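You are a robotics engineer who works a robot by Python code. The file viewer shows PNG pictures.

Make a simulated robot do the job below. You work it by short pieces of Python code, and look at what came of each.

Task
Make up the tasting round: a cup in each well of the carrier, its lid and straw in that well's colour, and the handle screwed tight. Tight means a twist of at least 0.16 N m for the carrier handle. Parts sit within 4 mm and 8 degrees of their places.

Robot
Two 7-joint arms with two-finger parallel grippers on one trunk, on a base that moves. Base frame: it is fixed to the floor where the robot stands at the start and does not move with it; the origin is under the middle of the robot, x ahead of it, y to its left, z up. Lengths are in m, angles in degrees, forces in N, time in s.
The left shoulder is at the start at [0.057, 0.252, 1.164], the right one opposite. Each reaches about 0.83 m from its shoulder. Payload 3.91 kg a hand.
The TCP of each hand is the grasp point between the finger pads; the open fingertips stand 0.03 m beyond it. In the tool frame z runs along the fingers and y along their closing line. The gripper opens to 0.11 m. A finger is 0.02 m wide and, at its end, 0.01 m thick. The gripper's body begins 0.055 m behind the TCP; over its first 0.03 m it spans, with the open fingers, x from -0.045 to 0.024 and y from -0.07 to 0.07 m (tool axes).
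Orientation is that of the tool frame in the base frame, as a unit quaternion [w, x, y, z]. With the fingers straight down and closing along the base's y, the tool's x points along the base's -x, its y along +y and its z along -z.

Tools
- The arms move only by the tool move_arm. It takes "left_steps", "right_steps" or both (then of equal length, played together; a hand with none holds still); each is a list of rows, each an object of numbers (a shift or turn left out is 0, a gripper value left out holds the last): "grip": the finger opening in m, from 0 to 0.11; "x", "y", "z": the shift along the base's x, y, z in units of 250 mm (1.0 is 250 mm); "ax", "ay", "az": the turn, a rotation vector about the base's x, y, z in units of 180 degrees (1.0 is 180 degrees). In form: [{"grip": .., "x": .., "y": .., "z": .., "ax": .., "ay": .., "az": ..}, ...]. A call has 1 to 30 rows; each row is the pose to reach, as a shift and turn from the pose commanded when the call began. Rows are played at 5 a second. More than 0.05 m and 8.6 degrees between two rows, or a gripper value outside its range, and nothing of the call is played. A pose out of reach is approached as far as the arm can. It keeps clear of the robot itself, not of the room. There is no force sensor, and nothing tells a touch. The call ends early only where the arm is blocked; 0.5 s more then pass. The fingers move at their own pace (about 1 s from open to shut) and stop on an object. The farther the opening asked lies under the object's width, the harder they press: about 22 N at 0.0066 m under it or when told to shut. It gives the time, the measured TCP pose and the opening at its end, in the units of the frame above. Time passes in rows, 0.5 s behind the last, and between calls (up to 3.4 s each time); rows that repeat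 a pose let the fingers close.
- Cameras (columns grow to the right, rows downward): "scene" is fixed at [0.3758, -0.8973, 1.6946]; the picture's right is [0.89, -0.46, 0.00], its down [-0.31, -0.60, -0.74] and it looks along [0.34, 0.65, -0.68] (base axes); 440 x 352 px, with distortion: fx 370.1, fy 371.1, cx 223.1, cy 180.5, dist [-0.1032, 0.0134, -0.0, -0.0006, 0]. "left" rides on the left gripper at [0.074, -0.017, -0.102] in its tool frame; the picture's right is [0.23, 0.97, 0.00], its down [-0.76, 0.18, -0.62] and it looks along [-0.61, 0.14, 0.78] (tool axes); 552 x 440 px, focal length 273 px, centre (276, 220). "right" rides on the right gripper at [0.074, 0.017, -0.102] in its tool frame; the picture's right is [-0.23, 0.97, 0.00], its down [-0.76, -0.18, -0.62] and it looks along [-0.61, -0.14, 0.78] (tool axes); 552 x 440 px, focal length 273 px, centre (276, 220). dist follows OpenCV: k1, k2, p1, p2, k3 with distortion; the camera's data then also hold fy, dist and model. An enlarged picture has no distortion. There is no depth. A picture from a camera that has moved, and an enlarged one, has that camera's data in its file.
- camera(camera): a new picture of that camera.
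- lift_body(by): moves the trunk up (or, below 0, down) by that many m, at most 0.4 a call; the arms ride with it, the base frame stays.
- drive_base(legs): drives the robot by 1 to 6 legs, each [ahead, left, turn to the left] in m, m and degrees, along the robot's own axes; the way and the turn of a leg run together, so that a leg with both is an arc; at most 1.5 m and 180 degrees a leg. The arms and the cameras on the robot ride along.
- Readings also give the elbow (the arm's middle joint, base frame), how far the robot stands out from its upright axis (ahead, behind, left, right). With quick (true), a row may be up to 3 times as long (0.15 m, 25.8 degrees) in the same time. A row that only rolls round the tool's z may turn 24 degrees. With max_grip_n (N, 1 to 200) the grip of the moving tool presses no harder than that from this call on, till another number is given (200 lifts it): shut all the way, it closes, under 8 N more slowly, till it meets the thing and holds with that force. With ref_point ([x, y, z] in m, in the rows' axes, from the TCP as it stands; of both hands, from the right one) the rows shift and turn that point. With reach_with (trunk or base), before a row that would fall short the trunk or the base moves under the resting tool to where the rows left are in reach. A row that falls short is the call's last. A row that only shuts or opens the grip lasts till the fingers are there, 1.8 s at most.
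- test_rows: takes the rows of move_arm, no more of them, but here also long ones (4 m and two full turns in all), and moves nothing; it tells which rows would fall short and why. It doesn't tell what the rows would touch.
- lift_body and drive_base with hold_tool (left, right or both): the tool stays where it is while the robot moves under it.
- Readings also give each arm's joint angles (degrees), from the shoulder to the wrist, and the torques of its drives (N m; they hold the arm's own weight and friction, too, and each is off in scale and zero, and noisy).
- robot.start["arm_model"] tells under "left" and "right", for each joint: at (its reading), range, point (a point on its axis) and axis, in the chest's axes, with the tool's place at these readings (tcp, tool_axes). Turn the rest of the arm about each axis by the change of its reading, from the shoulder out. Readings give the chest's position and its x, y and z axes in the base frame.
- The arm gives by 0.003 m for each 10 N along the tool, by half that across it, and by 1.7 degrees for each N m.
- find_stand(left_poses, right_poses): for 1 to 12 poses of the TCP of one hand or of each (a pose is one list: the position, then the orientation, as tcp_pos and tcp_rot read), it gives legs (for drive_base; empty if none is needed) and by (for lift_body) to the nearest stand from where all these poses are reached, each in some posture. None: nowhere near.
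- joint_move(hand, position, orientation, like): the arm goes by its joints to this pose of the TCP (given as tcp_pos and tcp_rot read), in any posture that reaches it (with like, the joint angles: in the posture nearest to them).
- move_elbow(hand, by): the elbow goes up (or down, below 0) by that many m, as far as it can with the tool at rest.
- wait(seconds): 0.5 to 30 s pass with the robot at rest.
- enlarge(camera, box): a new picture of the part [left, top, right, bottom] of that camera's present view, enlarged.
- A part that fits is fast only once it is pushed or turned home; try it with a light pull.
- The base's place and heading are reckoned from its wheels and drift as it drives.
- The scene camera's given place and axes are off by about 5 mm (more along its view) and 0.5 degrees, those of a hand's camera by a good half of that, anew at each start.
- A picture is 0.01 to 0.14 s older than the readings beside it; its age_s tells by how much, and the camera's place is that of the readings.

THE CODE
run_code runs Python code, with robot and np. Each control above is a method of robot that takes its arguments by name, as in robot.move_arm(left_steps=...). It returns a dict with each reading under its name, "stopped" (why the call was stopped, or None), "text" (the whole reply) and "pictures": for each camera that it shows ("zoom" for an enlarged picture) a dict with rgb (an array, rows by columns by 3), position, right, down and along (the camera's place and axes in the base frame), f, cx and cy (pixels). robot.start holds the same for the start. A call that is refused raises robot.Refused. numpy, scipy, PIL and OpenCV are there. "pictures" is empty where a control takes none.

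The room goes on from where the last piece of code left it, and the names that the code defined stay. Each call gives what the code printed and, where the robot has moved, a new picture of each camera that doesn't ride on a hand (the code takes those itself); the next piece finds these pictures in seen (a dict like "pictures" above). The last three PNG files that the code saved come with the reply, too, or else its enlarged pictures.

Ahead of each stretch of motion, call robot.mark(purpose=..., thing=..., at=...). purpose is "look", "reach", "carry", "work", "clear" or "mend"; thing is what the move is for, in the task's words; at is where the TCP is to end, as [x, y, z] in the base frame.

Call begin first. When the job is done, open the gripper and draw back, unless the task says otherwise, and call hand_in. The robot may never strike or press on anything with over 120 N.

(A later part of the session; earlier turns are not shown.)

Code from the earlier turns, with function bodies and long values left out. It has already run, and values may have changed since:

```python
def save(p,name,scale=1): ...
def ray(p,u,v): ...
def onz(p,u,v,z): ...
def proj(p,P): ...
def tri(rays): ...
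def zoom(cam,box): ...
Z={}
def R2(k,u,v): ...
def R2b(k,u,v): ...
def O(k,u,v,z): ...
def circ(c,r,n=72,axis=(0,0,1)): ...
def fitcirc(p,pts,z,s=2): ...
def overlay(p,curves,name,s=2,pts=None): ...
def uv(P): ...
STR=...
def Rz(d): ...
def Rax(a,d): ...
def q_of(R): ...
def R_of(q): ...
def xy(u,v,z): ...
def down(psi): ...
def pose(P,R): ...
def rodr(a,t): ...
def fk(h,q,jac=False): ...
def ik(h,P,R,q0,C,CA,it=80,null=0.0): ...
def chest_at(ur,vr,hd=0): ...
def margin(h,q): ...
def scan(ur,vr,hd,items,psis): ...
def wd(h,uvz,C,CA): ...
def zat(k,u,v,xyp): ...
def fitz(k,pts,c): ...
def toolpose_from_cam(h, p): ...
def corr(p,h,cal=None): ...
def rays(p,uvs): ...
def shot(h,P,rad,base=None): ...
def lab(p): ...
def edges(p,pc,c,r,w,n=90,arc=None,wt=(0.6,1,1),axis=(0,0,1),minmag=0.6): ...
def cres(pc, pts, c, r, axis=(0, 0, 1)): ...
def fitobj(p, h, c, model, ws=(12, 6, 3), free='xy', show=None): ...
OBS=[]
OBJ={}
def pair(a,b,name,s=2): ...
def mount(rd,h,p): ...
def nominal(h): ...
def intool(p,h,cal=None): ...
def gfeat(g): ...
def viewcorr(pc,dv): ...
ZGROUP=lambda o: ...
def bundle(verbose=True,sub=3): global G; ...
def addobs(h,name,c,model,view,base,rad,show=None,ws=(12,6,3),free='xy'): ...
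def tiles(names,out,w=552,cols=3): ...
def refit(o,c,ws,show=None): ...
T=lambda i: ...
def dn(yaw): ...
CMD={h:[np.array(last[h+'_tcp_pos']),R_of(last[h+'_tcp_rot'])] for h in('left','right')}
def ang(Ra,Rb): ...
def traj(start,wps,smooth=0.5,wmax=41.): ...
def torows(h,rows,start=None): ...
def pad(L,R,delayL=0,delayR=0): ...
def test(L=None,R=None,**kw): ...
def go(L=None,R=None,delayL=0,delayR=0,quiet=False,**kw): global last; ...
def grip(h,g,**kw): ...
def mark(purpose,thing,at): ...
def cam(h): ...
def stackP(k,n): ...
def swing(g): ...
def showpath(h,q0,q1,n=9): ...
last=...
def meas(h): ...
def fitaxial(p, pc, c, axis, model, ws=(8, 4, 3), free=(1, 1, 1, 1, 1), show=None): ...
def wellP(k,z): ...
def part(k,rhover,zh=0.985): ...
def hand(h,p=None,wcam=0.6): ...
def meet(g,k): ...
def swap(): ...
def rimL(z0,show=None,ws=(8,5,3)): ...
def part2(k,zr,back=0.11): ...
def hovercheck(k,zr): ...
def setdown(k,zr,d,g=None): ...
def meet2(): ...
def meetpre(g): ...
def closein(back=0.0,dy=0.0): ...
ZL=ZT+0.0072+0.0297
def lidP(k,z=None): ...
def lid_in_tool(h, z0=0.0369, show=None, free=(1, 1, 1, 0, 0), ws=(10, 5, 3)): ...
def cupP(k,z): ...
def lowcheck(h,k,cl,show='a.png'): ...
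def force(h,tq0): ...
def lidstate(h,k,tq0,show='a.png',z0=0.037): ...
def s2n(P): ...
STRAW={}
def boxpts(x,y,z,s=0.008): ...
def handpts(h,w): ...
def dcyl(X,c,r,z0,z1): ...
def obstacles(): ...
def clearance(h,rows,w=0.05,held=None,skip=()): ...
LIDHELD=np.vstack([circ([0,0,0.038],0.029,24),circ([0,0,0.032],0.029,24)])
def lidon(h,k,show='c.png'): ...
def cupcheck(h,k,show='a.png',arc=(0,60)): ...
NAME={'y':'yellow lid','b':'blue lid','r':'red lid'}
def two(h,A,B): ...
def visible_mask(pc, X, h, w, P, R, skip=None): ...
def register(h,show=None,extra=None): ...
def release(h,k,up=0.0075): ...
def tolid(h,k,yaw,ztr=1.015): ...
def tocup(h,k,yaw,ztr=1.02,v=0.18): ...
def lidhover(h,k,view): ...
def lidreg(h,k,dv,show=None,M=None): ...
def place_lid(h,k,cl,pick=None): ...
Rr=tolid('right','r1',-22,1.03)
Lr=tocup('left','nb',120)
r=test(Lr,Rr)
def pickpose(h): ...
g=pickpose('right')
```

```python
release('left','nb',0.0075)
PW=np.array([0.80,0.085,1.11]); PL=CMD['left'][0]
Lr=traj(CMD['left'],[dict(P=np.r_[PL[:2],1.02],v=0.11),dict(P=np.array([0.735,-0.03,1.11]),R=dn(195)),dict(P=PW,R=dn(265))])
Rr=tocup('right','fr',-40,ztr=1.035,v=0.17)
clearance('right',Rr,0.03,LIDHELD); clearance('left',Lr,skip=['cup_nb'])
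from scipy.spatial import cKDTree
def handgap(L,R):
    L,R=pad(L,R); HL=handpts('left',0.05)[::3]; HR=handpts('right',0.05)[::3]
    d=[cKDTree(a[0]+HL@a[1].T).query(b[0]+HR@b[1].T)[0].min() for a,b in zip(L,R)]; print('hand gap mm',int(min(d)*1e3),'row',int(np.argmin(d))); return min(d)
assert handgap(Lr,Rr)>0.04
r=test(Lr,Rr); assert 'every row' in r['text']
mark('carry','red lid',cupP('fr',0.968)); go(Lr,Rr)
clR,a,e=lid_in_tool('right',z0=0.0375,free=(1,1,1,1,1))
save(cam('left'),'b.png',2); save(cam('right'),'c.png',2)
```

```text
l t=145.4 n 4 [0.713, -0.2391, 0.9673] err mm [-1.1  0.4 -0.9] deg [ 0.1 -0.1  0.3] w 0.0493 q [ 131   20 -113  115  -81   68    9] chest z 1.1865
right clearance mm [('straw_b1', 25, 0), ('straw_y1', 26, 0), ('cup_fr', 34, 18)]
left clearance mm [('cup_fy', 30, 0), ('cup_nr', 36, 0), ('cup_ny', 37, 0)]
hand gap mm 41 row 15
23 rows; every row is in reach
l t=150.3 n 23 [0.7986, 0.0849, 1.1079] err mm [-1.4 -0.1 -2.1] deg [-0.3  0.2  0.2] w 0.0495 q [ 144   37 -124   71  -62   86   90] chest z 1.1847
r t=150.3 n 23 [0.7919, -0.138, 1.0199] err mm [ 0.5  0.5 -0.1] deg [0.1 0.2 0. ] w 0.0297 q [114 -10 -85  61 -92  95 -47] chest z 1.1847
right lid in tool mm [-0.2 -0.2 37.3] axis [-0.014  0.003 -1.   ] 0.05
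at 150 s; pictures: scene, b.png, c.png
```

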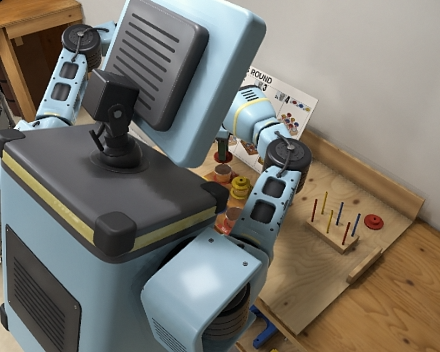

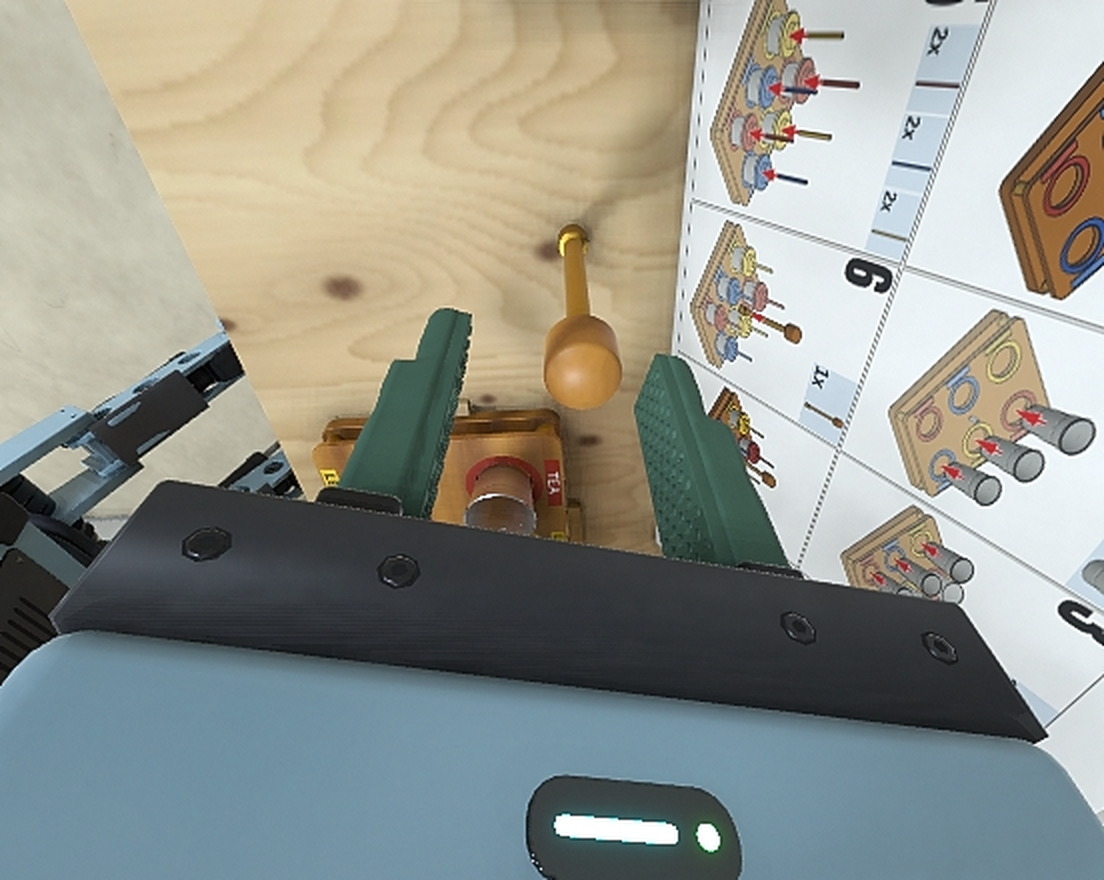

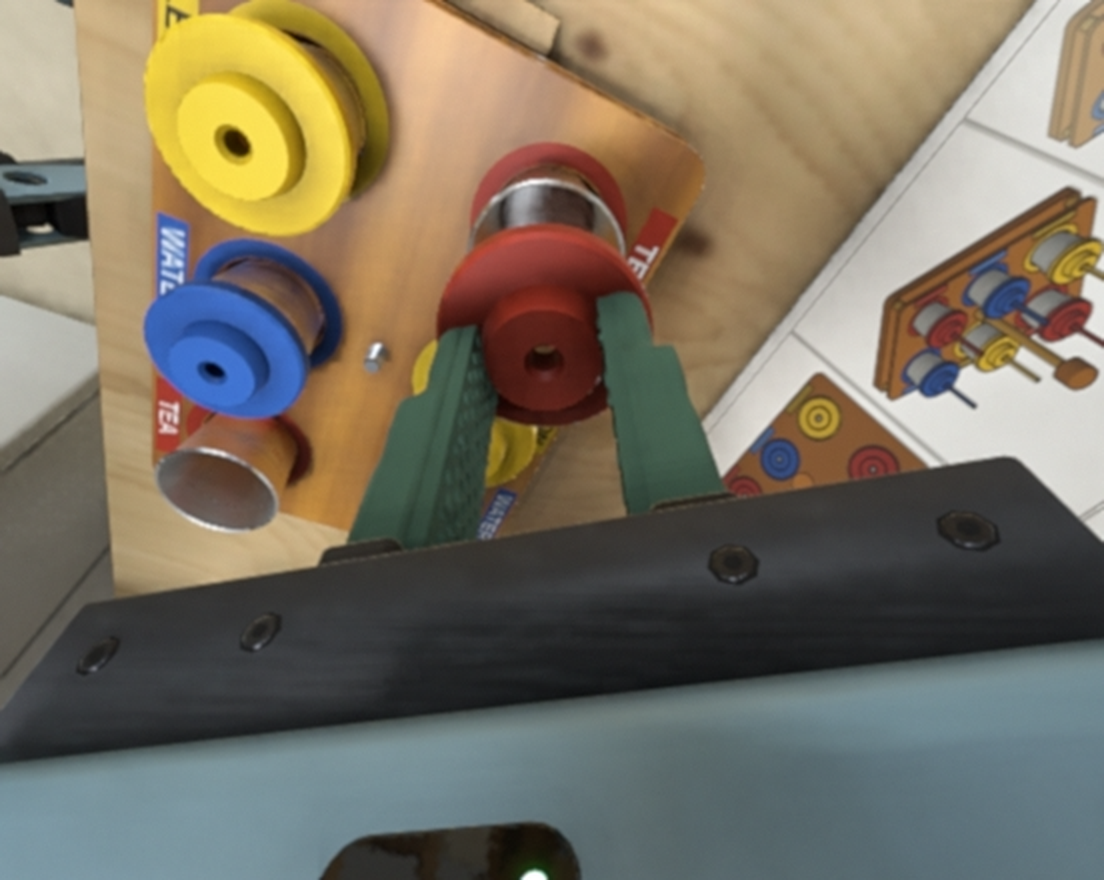

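```python
L=place_lid('right','fr',np.array([-0.0004,-0.0002,0.0375]))
Z['s_str2']=zoom('scene',[295,185,385,257]); save(Z['s_str2'],'b.png',2)
```

```text
cup fit 30 0.04 well seen - stored [ 0.1 -0.1  0. ] 30 cup - tcp [ -0.7   0.2 -85.6] cup - well [-1.   0.1 37.2] tilt [-0.13 -0.05]
r t=151.8 n 6 [0.7907, -0.1386, 0.978] err mm [-0.1 -0.7  0. ] deg [0.1 0.2 0. ] w 0.0297 q [110 -10 -87  62 -94  92 -47] chest z 1.1847
cup - lid mm [0.1 0.6] lid z 0.9383 28 0.05 well seen - stored [-0.1 -0.6  0. ] tilt [-0.11 -0.02]
r t=153.3 n 7 [0.7905, -0.1376, 0.9681] err mm [-0.4 -0.1  7.3] deg [ 0.1 -0.   0. ] w 0.0297 q [109 -10 -88  61 -95  90 -47] chest z 1.1855
right lid in tool mm [-0.3 -0.2 37.3] axis [-0.016  0.003 -1.   ] 0.06
register right [('fr', 39), ('fy', 10), ('ny', 34), ('nb', 38), ('nr', 10)] shift mm [-0.6   0.29  0.42] rot [-0.01 -0.02  0.02] sd [0.23 0.11 0.15] med 0.13
LID fr [ 0.791  -0.1377  0.9307] off well [-0.7  0.1 33. ] tilt [ 0.7 -0.5] force [ -0.2   1.4 -16.7] give 7.3
at 153 s; pictures: scene, a.png, b.png
```

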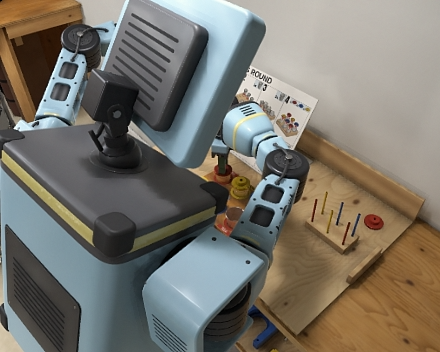

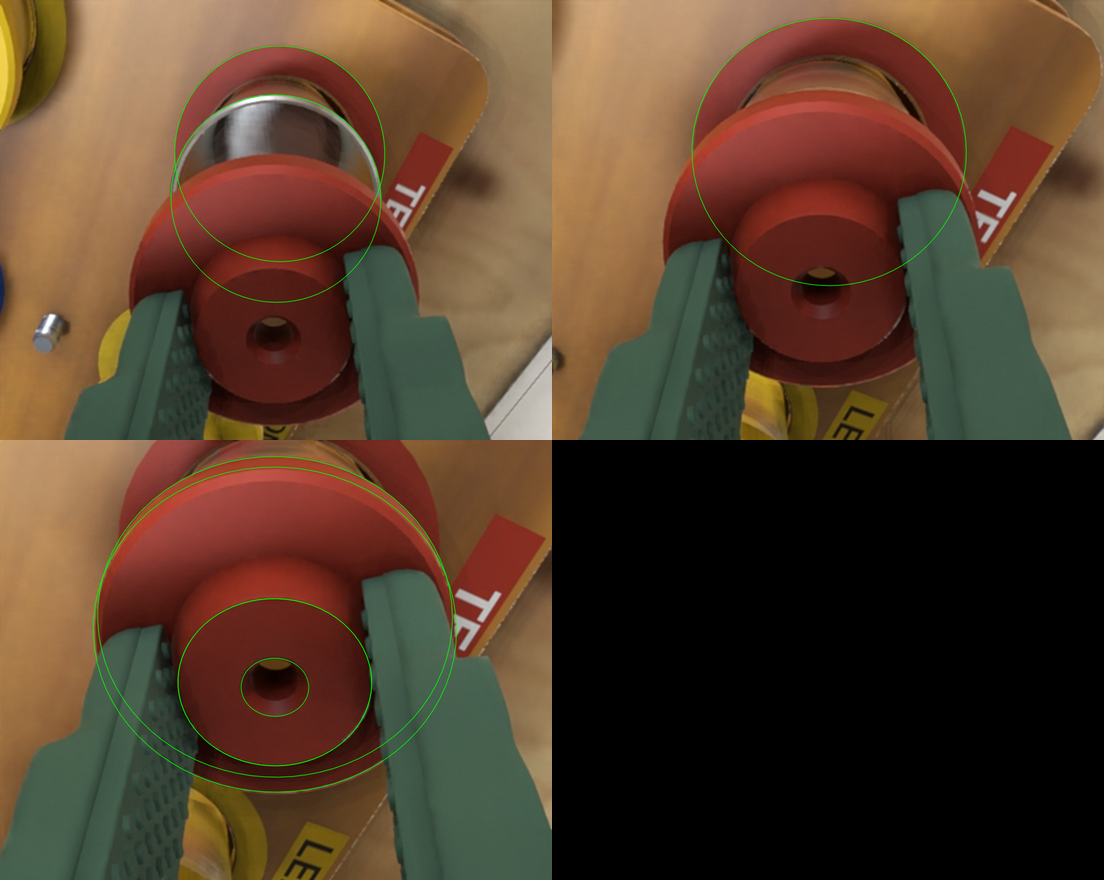

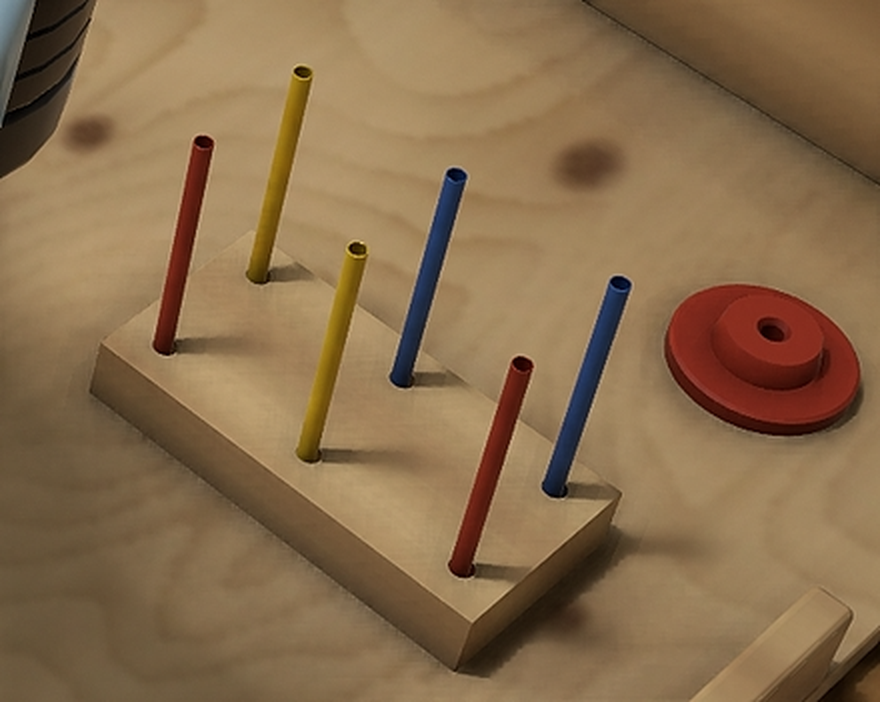

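```python
release('right','fr',0.007)
Rr=tolid('right','r2',-40,1.035); clearance('right',Rr,skip=['cup_fr'])
r=test(R=Rr); assert 'every row' in r['text']
mark('reach','red lid',lidP('r2')); go(R=Rr)
save(cam('right'),'b.png',2)
g=pickpose('right'); print(g)
go(R=traj(CMD['right'],[dict(P=g+[0,0,0.012],v=0.09),dict(P=g,v=0.04)],smooth=0.4))
c,a,e=lid_in_tool('right',show='a.png'); assert np.linalg.norm(c[:2])<0.003 and e<0.0004 and 0.0355<c[2]<0.0392
grip('right',0.0,max_grip_n=15); assert 0.028<last['right_width']<0.032
Rr=tocup('right','nr',-40,ztr=1.04,v=0.18); clearance('right',Rr,0.03,LIDHELD)
r=test(R=Rr); assert 'every row' in r['text']
mark('carry','red lid',cupP('nr',0.968)); go(R=Rr)
clR,a,e=lid_in_tool('right',z0=0.0375,free=(1,1,1,1,1)); save(cam('right'),'c.png',2)
```

```text
r t=154.2 n 3 [0.7904, -0.1374, 0.9686] err mm [-0.5  0.1  0.8] deg [0. 0. 0.] w 0.0494 q [109 -10 -88  62 -94  91 -47] chest z 1.1839
right clearance mm [('straw_y1', 26, 11), ('cup_fy', 28, 0), ('cup_ny', 31, 0)]
21 rows; every row is in reach
r t=158.8 n 21 [1.1147, -0.489, 0.9442] err mm [-0.2  0.1 -0.8] deg [0. 0. 0.] w 0.0494 q [ 107   25  -85   37  -95   88 -106] chest z 1.184
right lid in tool mm [-0.5 -0.4 83.8] axis [ 0.  0. -1.] 0.06
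[ 1.1151 -0.4896  0.8983]
r t=160.3 n 6 [1.1154, -0.49, 0.8991] err mm [ 0.3 -0.4  0.8] deg [0. 0. 0.] w 0.0494 q [ 103   23  -86   32  -95   83 -109] chest z 1.1841
right lid in tool mm [-0.1 -0.2 37.8] axis [ 0.  0. -1.] 0.07
r t=161.5 n 1 [1.1152, -0.49, 0.8991] err mm [ 0.1 -0.4  0.8] deg [-0.1 -0.2  0. ] w 0.0299 q [ 103   23  -86   33  -95   83 -108] chest z 1.184
right clearance mm [('straw_r1', 20, 12), ('straw_b1', 23, 10), ('straw_y1', 23, 11)]
20 rows; every row is in reach
r t=165.9 n 20 [0.7325, -0.3158, 1.0198] err mm [-0.1  0.9 -0.2] deg [-0.1 -0.2  0. ] w 0.0299 q [112  19 -84 114 -88  95 -24] chest z 1.1883
right lid in tool mm [ 0.2 -0.2 37.4] axis [-0.011 -0.    -1.   ] 0.06
at 166 s; pictures: scene, b.png, a.png, c.png
```

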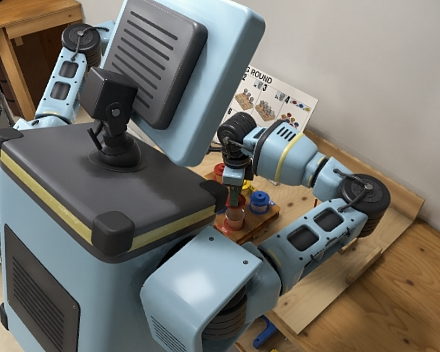

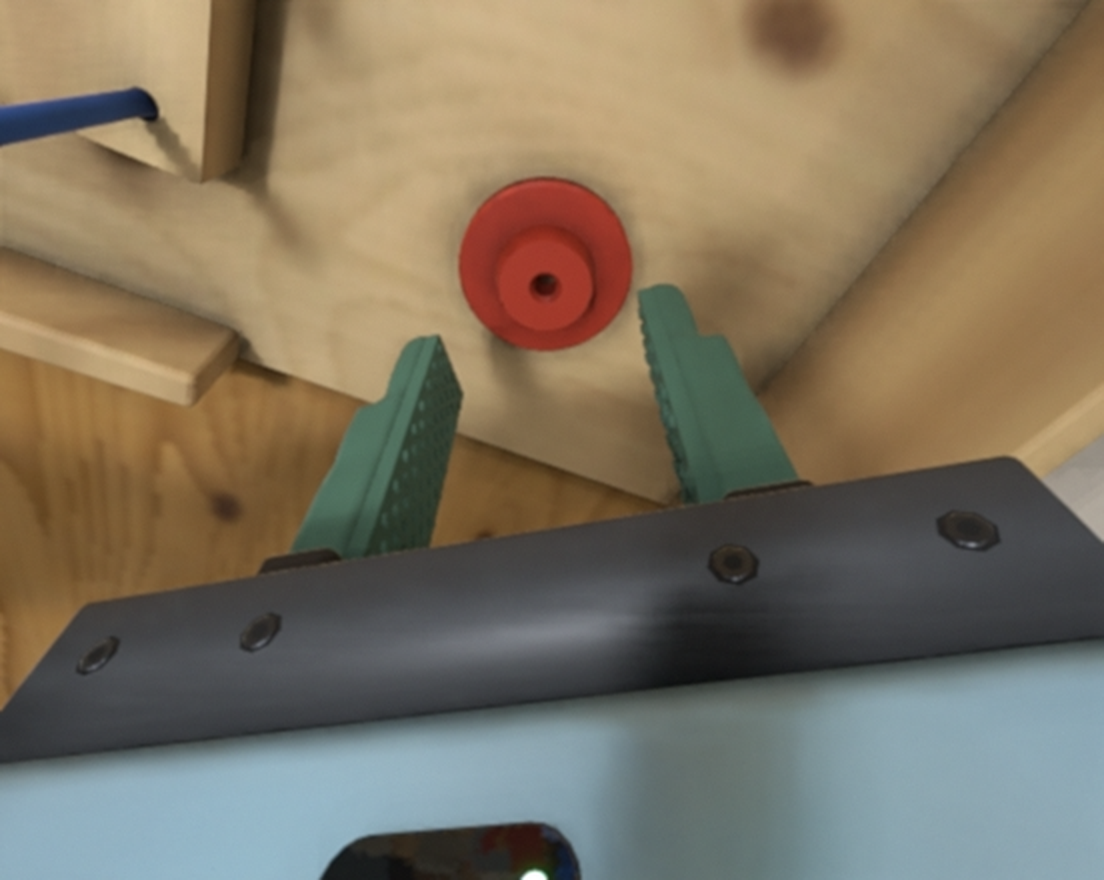

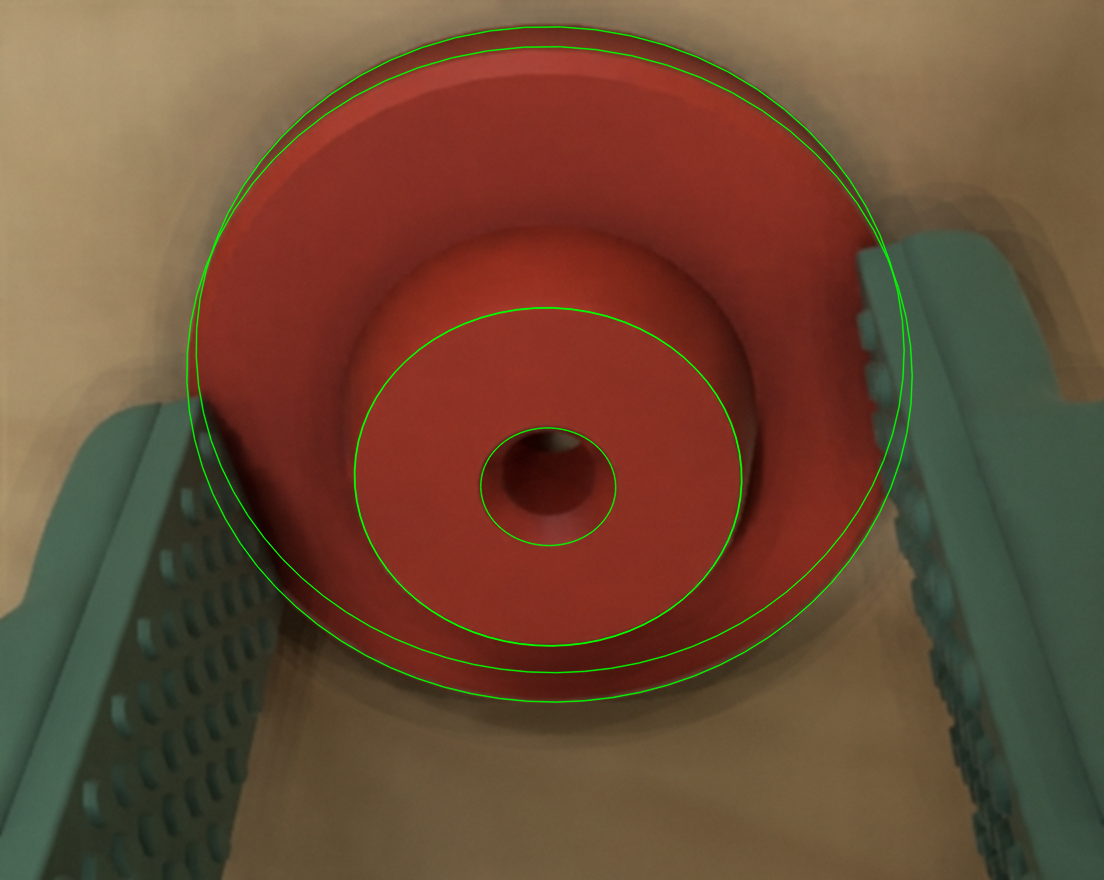

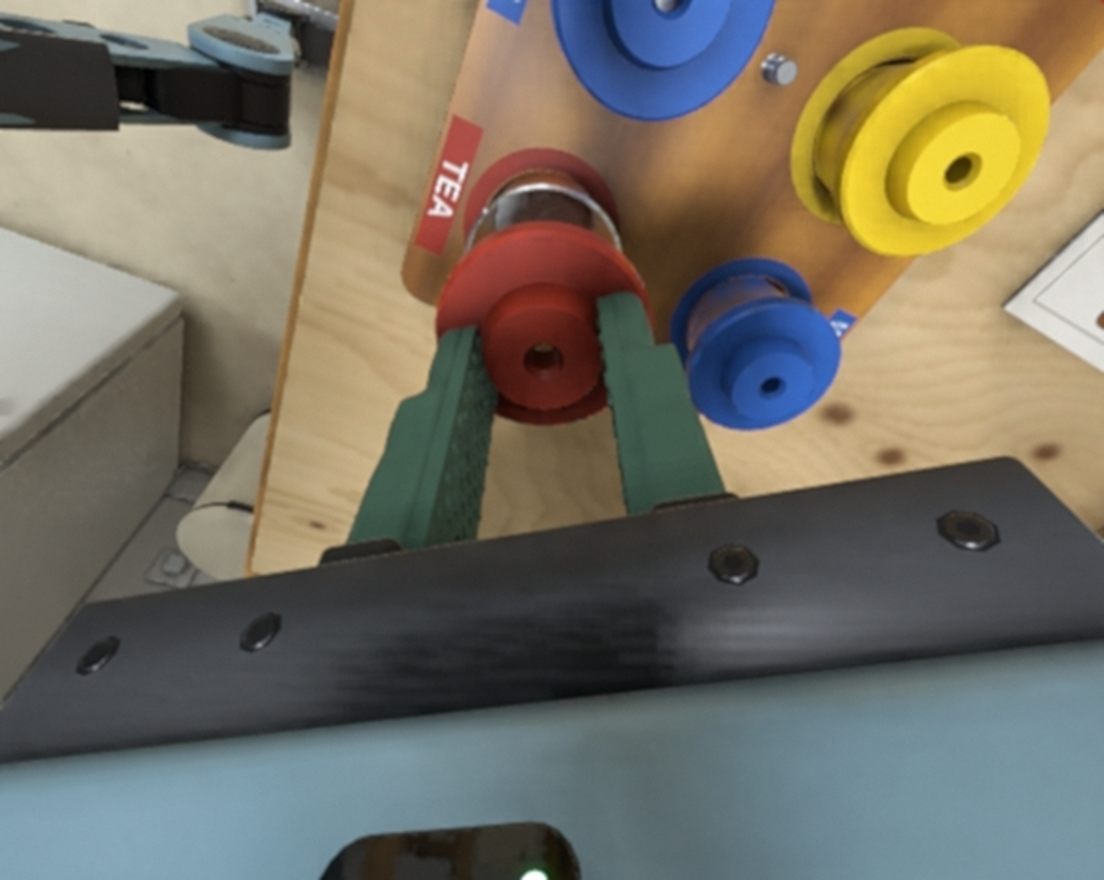

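```python
P,R,dv=register('right'); lidreg('right','fb',dv,T(4)); lidreg('right','fy',dv,T(5))
L=place_lid('right','nr',np.array([0.0,-0.0002,0.0376]))
P,R,dv=register('right'); cfb=lidreg('right','fb',dv,T(6)); lidreg('right','fy',dv,T(7)); tiles([T(4),T(5),T(6),T(7)],'b.png',cols=2)
```

```text
register right [('fy', 46), ('fb', 34), ('nr', 35)] shift mm [1.14 0.88 0.08] rot [-0.12 -0.04 -0.  ] sd [0.41 0.6  0.21] med 0.11
fb lid [ 0.8249 -0.2988  0.9312] off well [-1.1 -0.7 33.4] 0.07
fy lid [ 0.8095 -0.2183  0.9309] off well [ 0.7 -0.2 33.2] 0.06
cup fit 30 0.04 well seen - stored [-1.3 -0.5  0. ] 30 cup - tcp [ -0.4  -1.2 -84.9] cup - well [ 0.4  1.5 37.2] tilt [ 0.03 -0.  ]
r t=167.5 n 6 [0.7315, -0.317, 0.9768] err mm [-0.9  0.6 -1.3] deg [-0.1 -0.2  0. ] w 0.0299 q [108  20 -88 114 -94  92 -24] chest z 1.1883
cup - lid mm [-0.6  0.4] lid z 0.9388 27 0.01 well seen - stored [ 0.8 -0.4  0. ] tilt [-0.01 -0.06]
r t=169.0 n 7 [0.7313, -0.3182, 0.9681] err mm [-0.6 -0.9  7.2] deg [ 0.1 -0.1  0. ] w 0.0299 q [107  20 -89 114 -95  92 -24] chest z 1.1879
right lid in tool mm [ 0.2 -0.2 37.4] axis [-0.013  0.001 -1.   ] 0.06
register right [('fy', 51), ('fb', 36), ('nr', 36)] shift mm [-0.45  0.56  0.59] rot [-0.05 -0.02 -0.05] sd [0.22 0.27 0.16] med 0.12
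LID nr [ 0.7319 -0.3168  0.9307] off well [-0.3  1.5 33. ] tilt [ 0.4 -0.4] force [  0.5   2.7 -17.2] give 7.2
register right [('fy', 51), ('fb', 36), ('nr', 36)] shift mm [-0.44  0.56  0.59] rot [-0.05 -0.02 -0.05] sd [0.22 0.27 0.16] med 0.11
fb lid [ 0.8238 -0.2985  0.9323] off well [-2.1 -0.4 34.6] 0.07
fy lid [ 0.8086 -0.2184  0.932 ] off well [-0.2 -0.4 34.2] 0.06
at 169 s; pictures: scene, a.png, b.png
```

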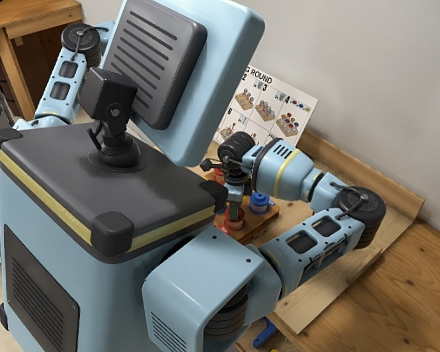

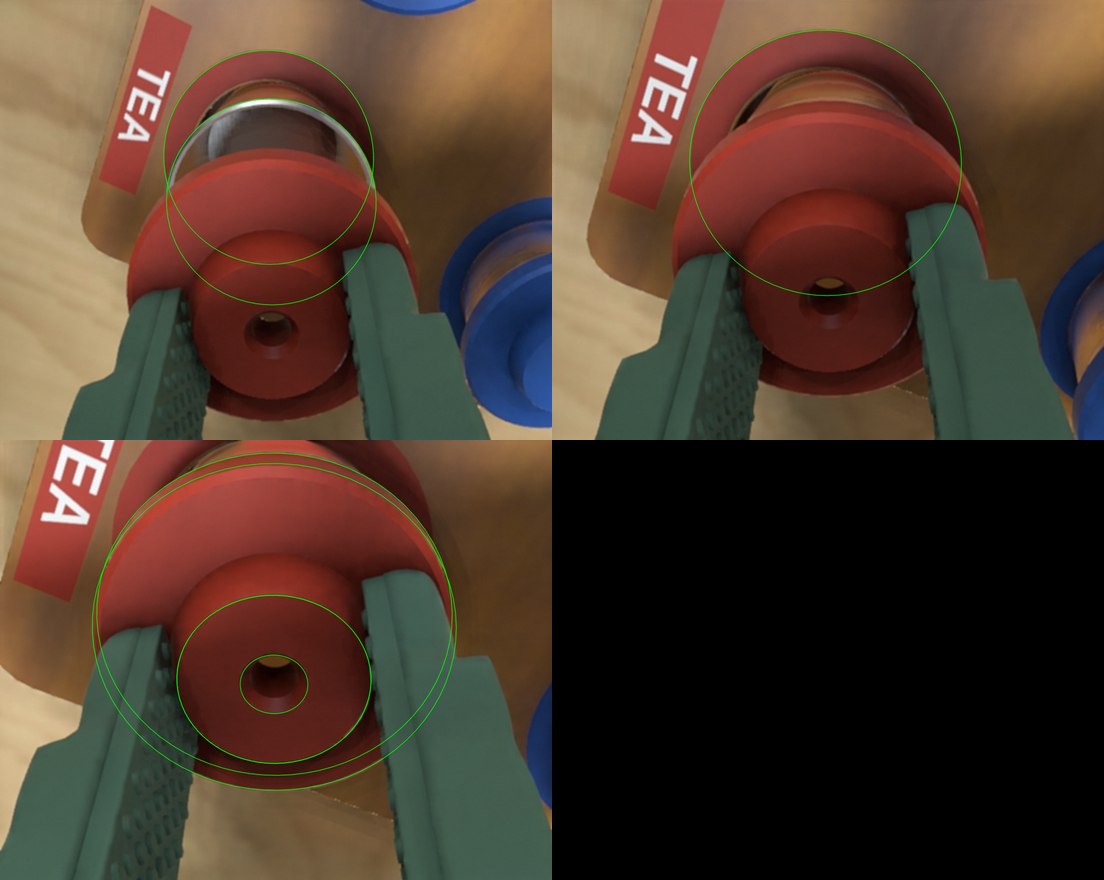

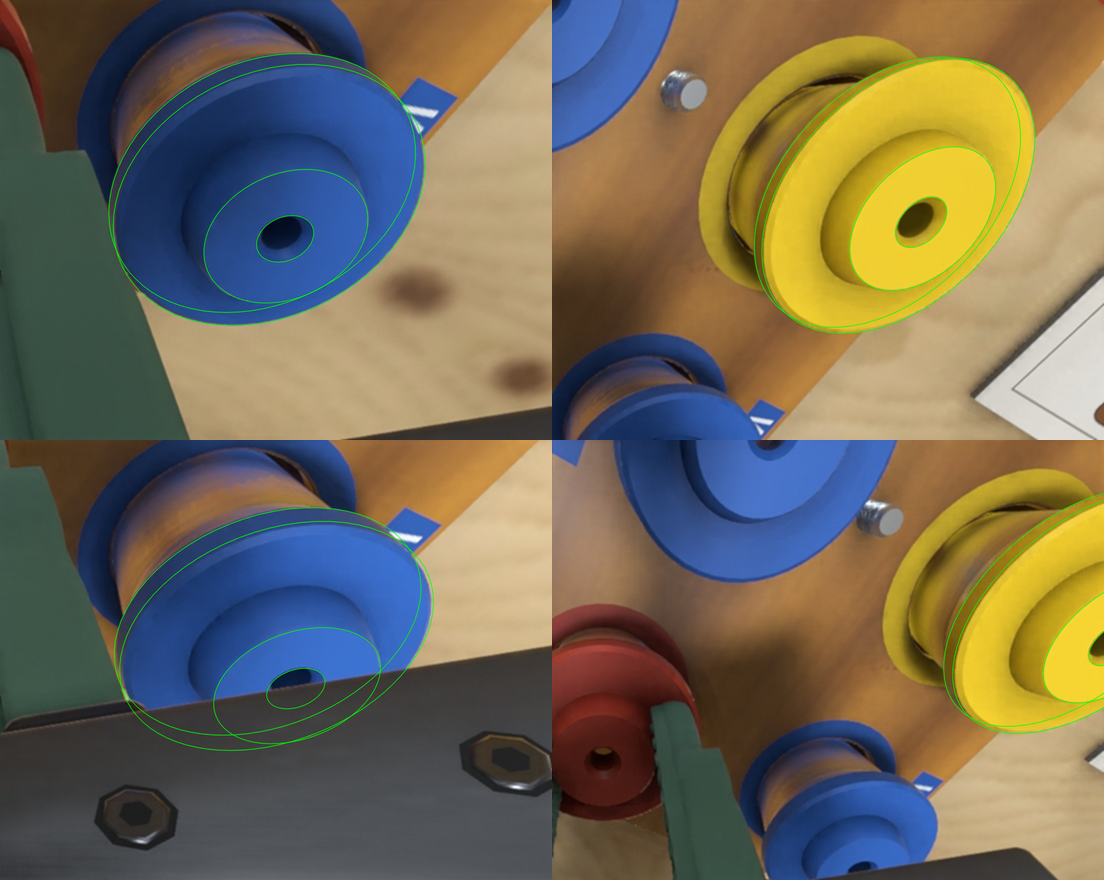

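```python
OBJ['top_fb']=np.array([0.8246,-0.2988,0.9468])
release('right','nr',0.007)
RS=dn(-40)
def strawP(s,z): return np.r_[STRAW[s][:2],z]
P=CMD['right'][0]
Rr=traj(CMD['right'],[dict(P=np.r_[P[:2],1.015],v=0.11),dict(P=strawP('r1',1.035),R=RS,v=0.2,grip=0.026),dict(P=strawP('r1',1.018),v=0.1)])
clearance('right',Rr,skip=['cup_nr']); r=test(R=Rr); assert 'every row' in r['text']
mark('reach','red straw',strawP('r1',0.97)); go(R=Rr)
pr=cam('right'); overlay(corr(pr,'right'),[np.array([np.r_[v[:2],0.882],v]) for v in STRAW.values()],'a.png')
p=shot('right',strawP('r1',0.94),0.03,pr); overlay(corr(p,'right'),[circ(STRAW['r1'],0.00305),circ(strawP('r1',0.8823),0.0036)],'b.png'); Z['h_r1']=p
```

```text
r t=169.9 n 3 [0.7315, -0.3175, 0.9674] err mm [-0.4 -0.2 -0.5] deg [-0.  -0.1  0. ] w 0.0499 q [107  20 -88 115 -95  92 -24] chest z 1.1889
right clearance mm [('straw_y1', 22, 11), ('cup_nb', 25, 0), ('straw_r1', 27, 11)]
12 rows; every row is in reach
r t=172.6 n 12 [0.9411, -0.4083, 1.0187] err mm [0.3 0.4 0.7] deg [ 0.2 -0.2  0. ] w 0.026 q [111  36 -84  91 -91  96 -64] chest z 1.1869
at 173 s; pictures: scene, a.png, b.png
```

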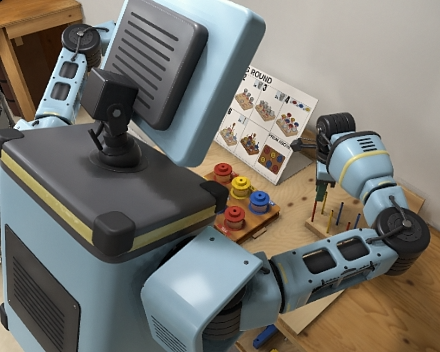

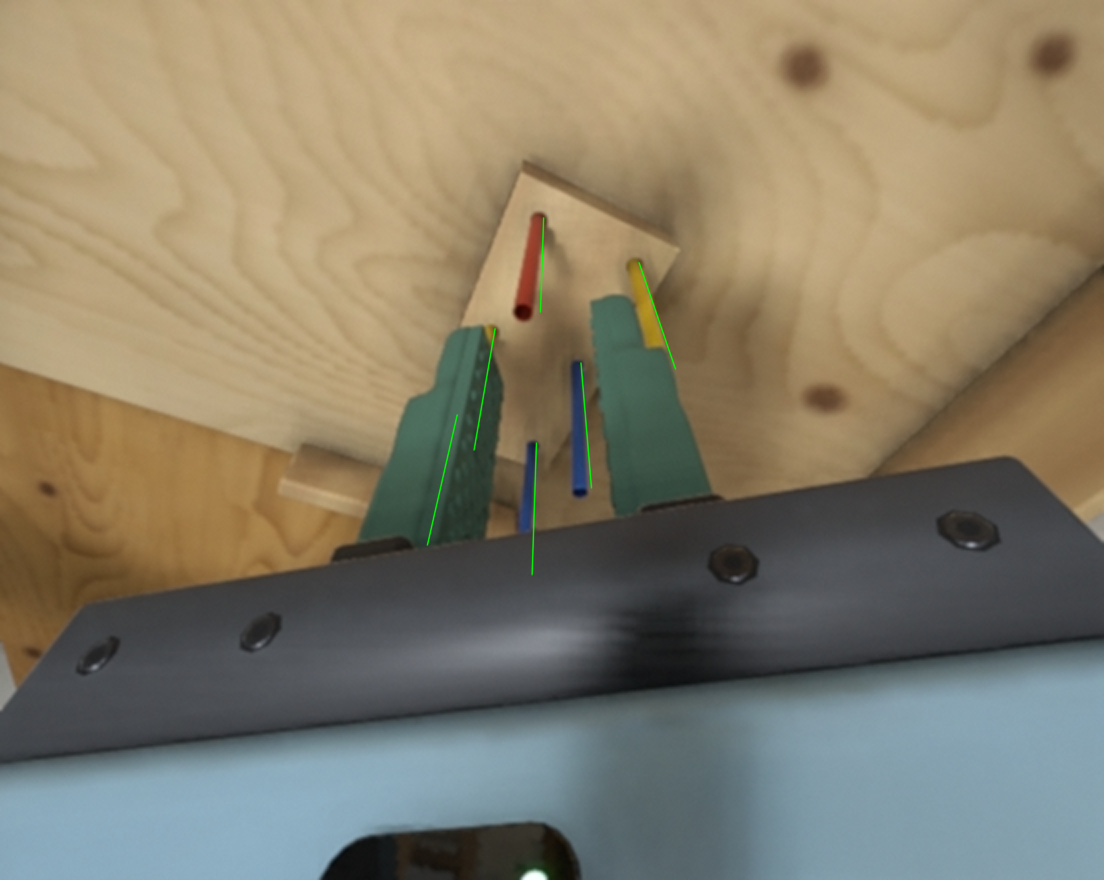

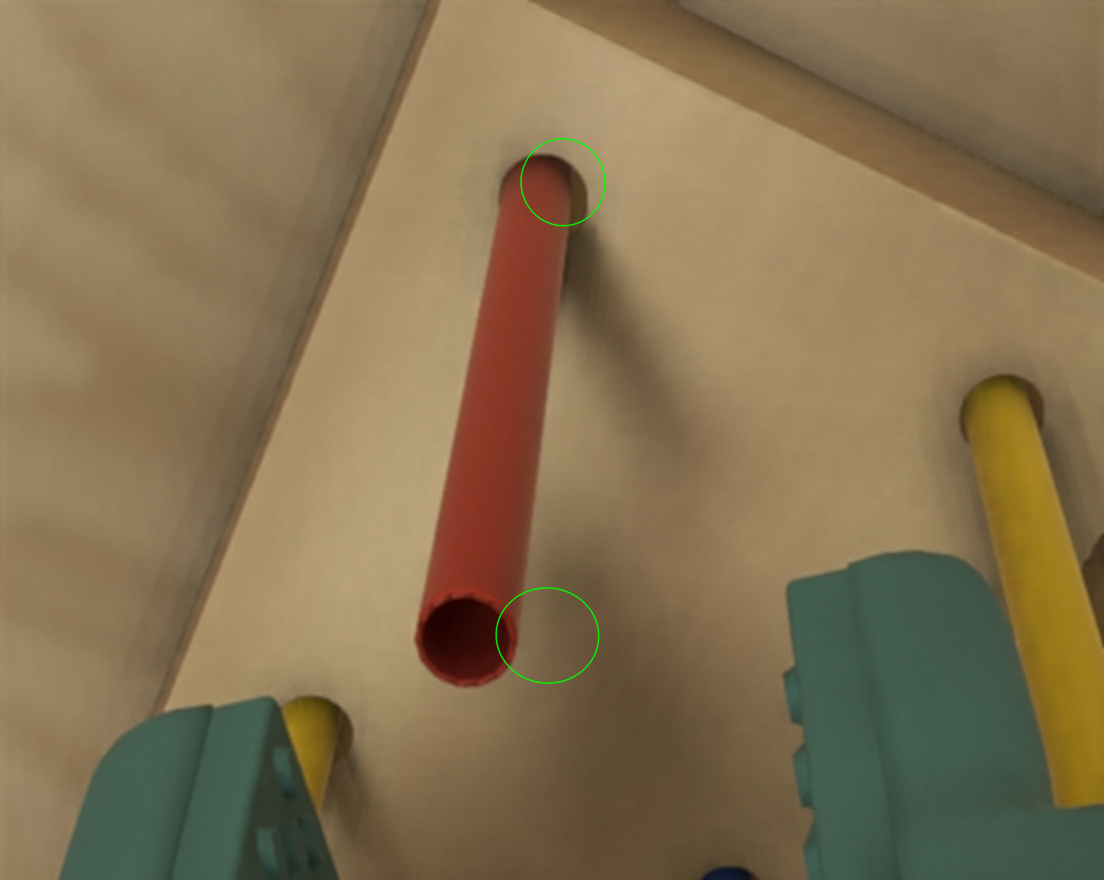

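```python
p=Z['h_r1']; pc=corr(p,'right'); Pc=hand('right',pr,1.0)[0]; print('tcp cam',Pc,'cmd',CMD['right'][0])
hb={'r1':onz(pc,544/2,198/2,0.8823),'y1':onz(pc,1002/2,415/2,0.8823),'y2':onz(pc,314/2,733/2,0.8823)}
for k,v in hb.items(): print(k,v,((v-strawP(k,0.8823))*1e3).round(1))
for z in (0.969,0.971,0.973): print('top',onz(pc,467/2,639/2,z)-hb['r1'])
c,a,e=fitaxial(p,pc,onz(pc,467/2,639/2,0.971),[0,0,1],[(0,0.003,None)],ws=(3,2),free=(1,1,1,0,0)); print(c,e)
# earlier wide views of all tops
oR=[o for o in OBS if o['view']=='R1' and o['obj']=='lid_r1'][0]['p']
tops_R1={'r2':(664-552,149),'b2':(660-552,272),'y2':(872-552,138),'b1':(854-552,262),'y1':(1050-552,252),'r1':(1081-552,128)}
save(Z['L2_str'],'a.png',2)
```

```text
tcp cam [ 0.9426 -0.4086  1.0182] cmd [ 0.9408 -0.4087  1.018 ]
r1 [ 0.9403 -0.4107  0.8823] [-0.5 -2.   0. ]
y1 [ 0.9848 -0.4012  0.8823] [-0.2 -2.2  0. ]
y2 [ 0.9521 -0.4654  0.8823] [-0.1 -2.6  0. ]
top [-0.0028 -0.0017  0.0867]
top [-0.0033 -0.0009  0.0887]
top [-0.0037 -0.0001  0.0907]
[ 0.9385 -0.4141  0.9656] 5.010436665278734e-05
at 173 s; pictures: a.png
```

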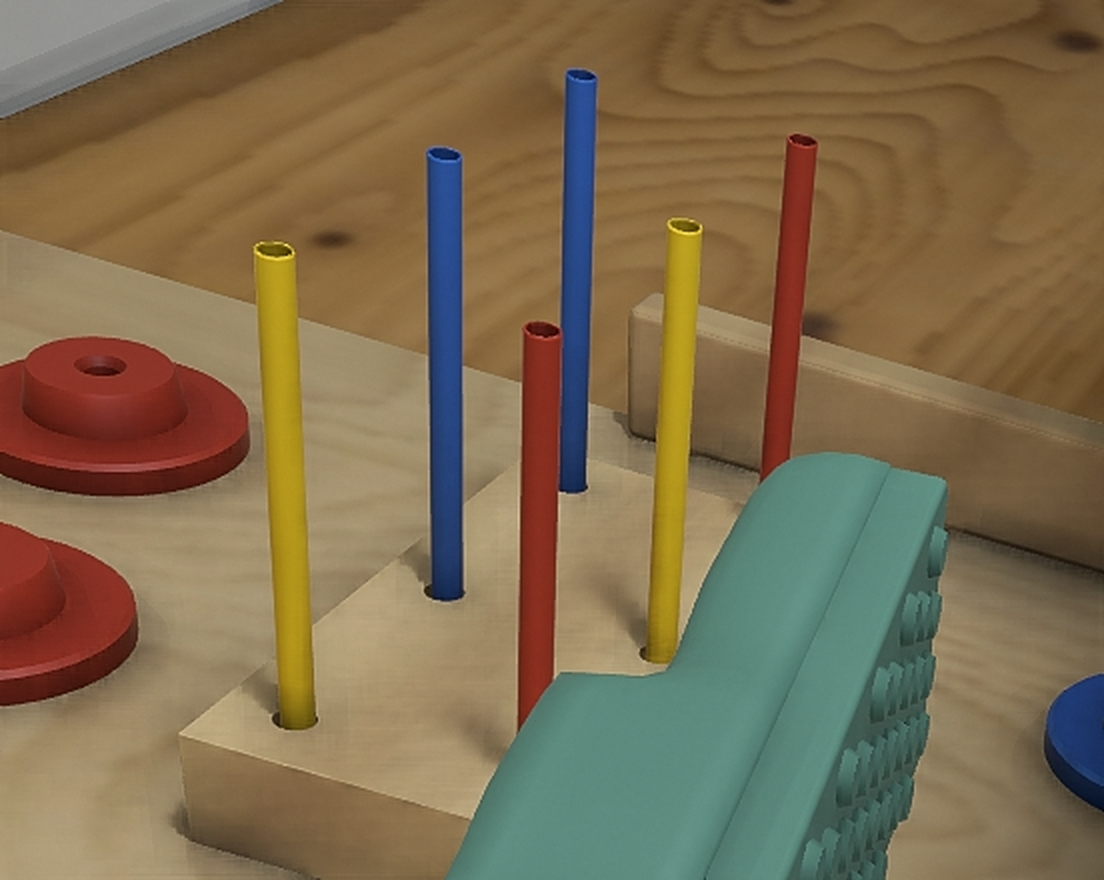

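```python
L2=corr(Z['L2_str'],'left'); R1=corr(oR,'right')
topsL={'y1':(274,250),'b1':(445,155),'r1':(542,330),'b2':(581,75),'y2':(685,226),'r2':(802,141)}
TOP={}
for k in topsL:
    rs=[ray(L2,topsL[k][0]/2,topsL[k][1]/2),ray(R1,*tops_R1[k])]
    o,d=R2b('s_str',*STR[k][1]); A_=s2n(o+d*0.8); B_=s2n(o+d*1.1); rs.append((A_,(B_-A_)/np.linalg.norm(B_-A_)))
    if k=='r1': rs.append(ray(pc,467/2,639/2))
    X,res=tri(rs); TOP[k]=X; print(k,X,np.round(np.array(res)*1e3,1),'lean vs scene base',((X-STRAW[k])*1e3).round(1))
for k,(uL,vL),q in [('y1',(295,720),(1002,415)),('y2',(660,654),(314,733))]:
    o,d=R2b('s_str',*STR[k][0]); A_=s2n(o+d*0.8); B_=s2n(o+d*1.1)
    X,res=tri([ray(L2,uL/2,vL/2),ray(pc,q[0]/2,q[1]/2),(A_,(B_-A_)/np.linalg.norm(B_-A_))]); print('hole',k,X,np.round(np.array(res)*1e3,1),((X-STRAW[k])*1e3).round(1))
```

```text
y1 [ 0.9793 -0.4002  0.9762] [0.4 0.1 0.4] lean vs scene base [-5.7 -1.2  5.2]
b1 [ 0.9907 -0.4536  0.9761] [0.3 0.2 0.5] lean vs scene base [-5.4 -0.5  5.1]
r1 [ 0.9354 -0.4093  0.976 ] [0.4 0.2 0.9 0.4] lean vs scene base [-5.4 -0.6  5.3]
b2 [ 1.0025 -0.507   0.9761] [0.5 0.2 0.7] lean vs scene base [-5.6  0.2  5.3]
y2 [ 0.9468 -0.4627  0.9762] [0.3 0.2 0.2] lean vs scene base [-5.4  0.2  4.4]
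r2 [ 0.9583 -0.5164  0.976 ] [0.5 0.2 0.5] lean vs scene base [-5.2  0.2  5. ]
hole y1 [ 0.9836 -0.4006  0.885 ] [0.3 0.2 0.5] [ -1.4  -1.6 -85.9]
hole y2 [ 0.9511 -0.4642  0.8849] [0.3 0.4 0.6] [ -1.1  -1.3 -86.8]
at 173 s; pictures: none, as the robot has not moved
```

```python
HOLE={k:np.r_[TOP[k][:2]+[0.0043,-0.0010],0.885] for k in TOP}
STRAW={k:np.r_[(TOP[k][:2]*2+HOLE[k][:2])/3,0.976] for k in TOP}
RS=dn(-104); ZS=0.976
def holeP(s,z): return np.r_[HOLE[s][:2],z]
def straw_check(s,show='a.png'):
    pb=cam('right'); P,R,_=hand('right',pb,1.0); p=shot('right',holeP(s,0.925),0.04,pb); pc=corr(p,'right')
    c,E,e=fitobj(p,'right',HOLE[s],[(0,0.0037,(0,80))],ws=(6,3))
    overlay(pc,[circ(c,0.0037),circ(np.r_[P[:2],0.885],0.003),circ(TOP[s],0.003)],show)
    d=R.T@(c-P); print('hole in tool mm',(d*1e3).round(1),'vs stored',((c-HOLE[s])*1e3).round(1),round(e*1e3,2)); return d
Rr=traj(CMD['right'],[dict(P=holeP('r1',ZS)+[-0.0005,0,0],R=RS)],smooth=0.4)
clearance('right',Rr,0.026); r=test(R=Rr); assert 'every row' in r['text']
mark('reach','red straw',holeP('r1',ZS)); go(R=Rr)
d=straw_check('r1'); save(cam('right'),'b.png',2)
```

```text
right clearance mm [('straw_r1', 6, 3), ('straw_y1', 8, 7), ('straw_y2', 32, 0)]
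10 rows; every row is in reach
r t=174.9 n 10 [0.9375, -0.4102, 0.976] err mm [-1.7  0.1  0. ] deg [-0.1 -0.1  0. ] w 0.026 q [107  36 -85  91 -94  92   0] chest z 1.1871
hole in tool mm [-0.1 -1.3 90.7] vs stored [-1.6  0.4  0. ] 0.03
at 175 s; pictures: scene, a.png, b.png
```

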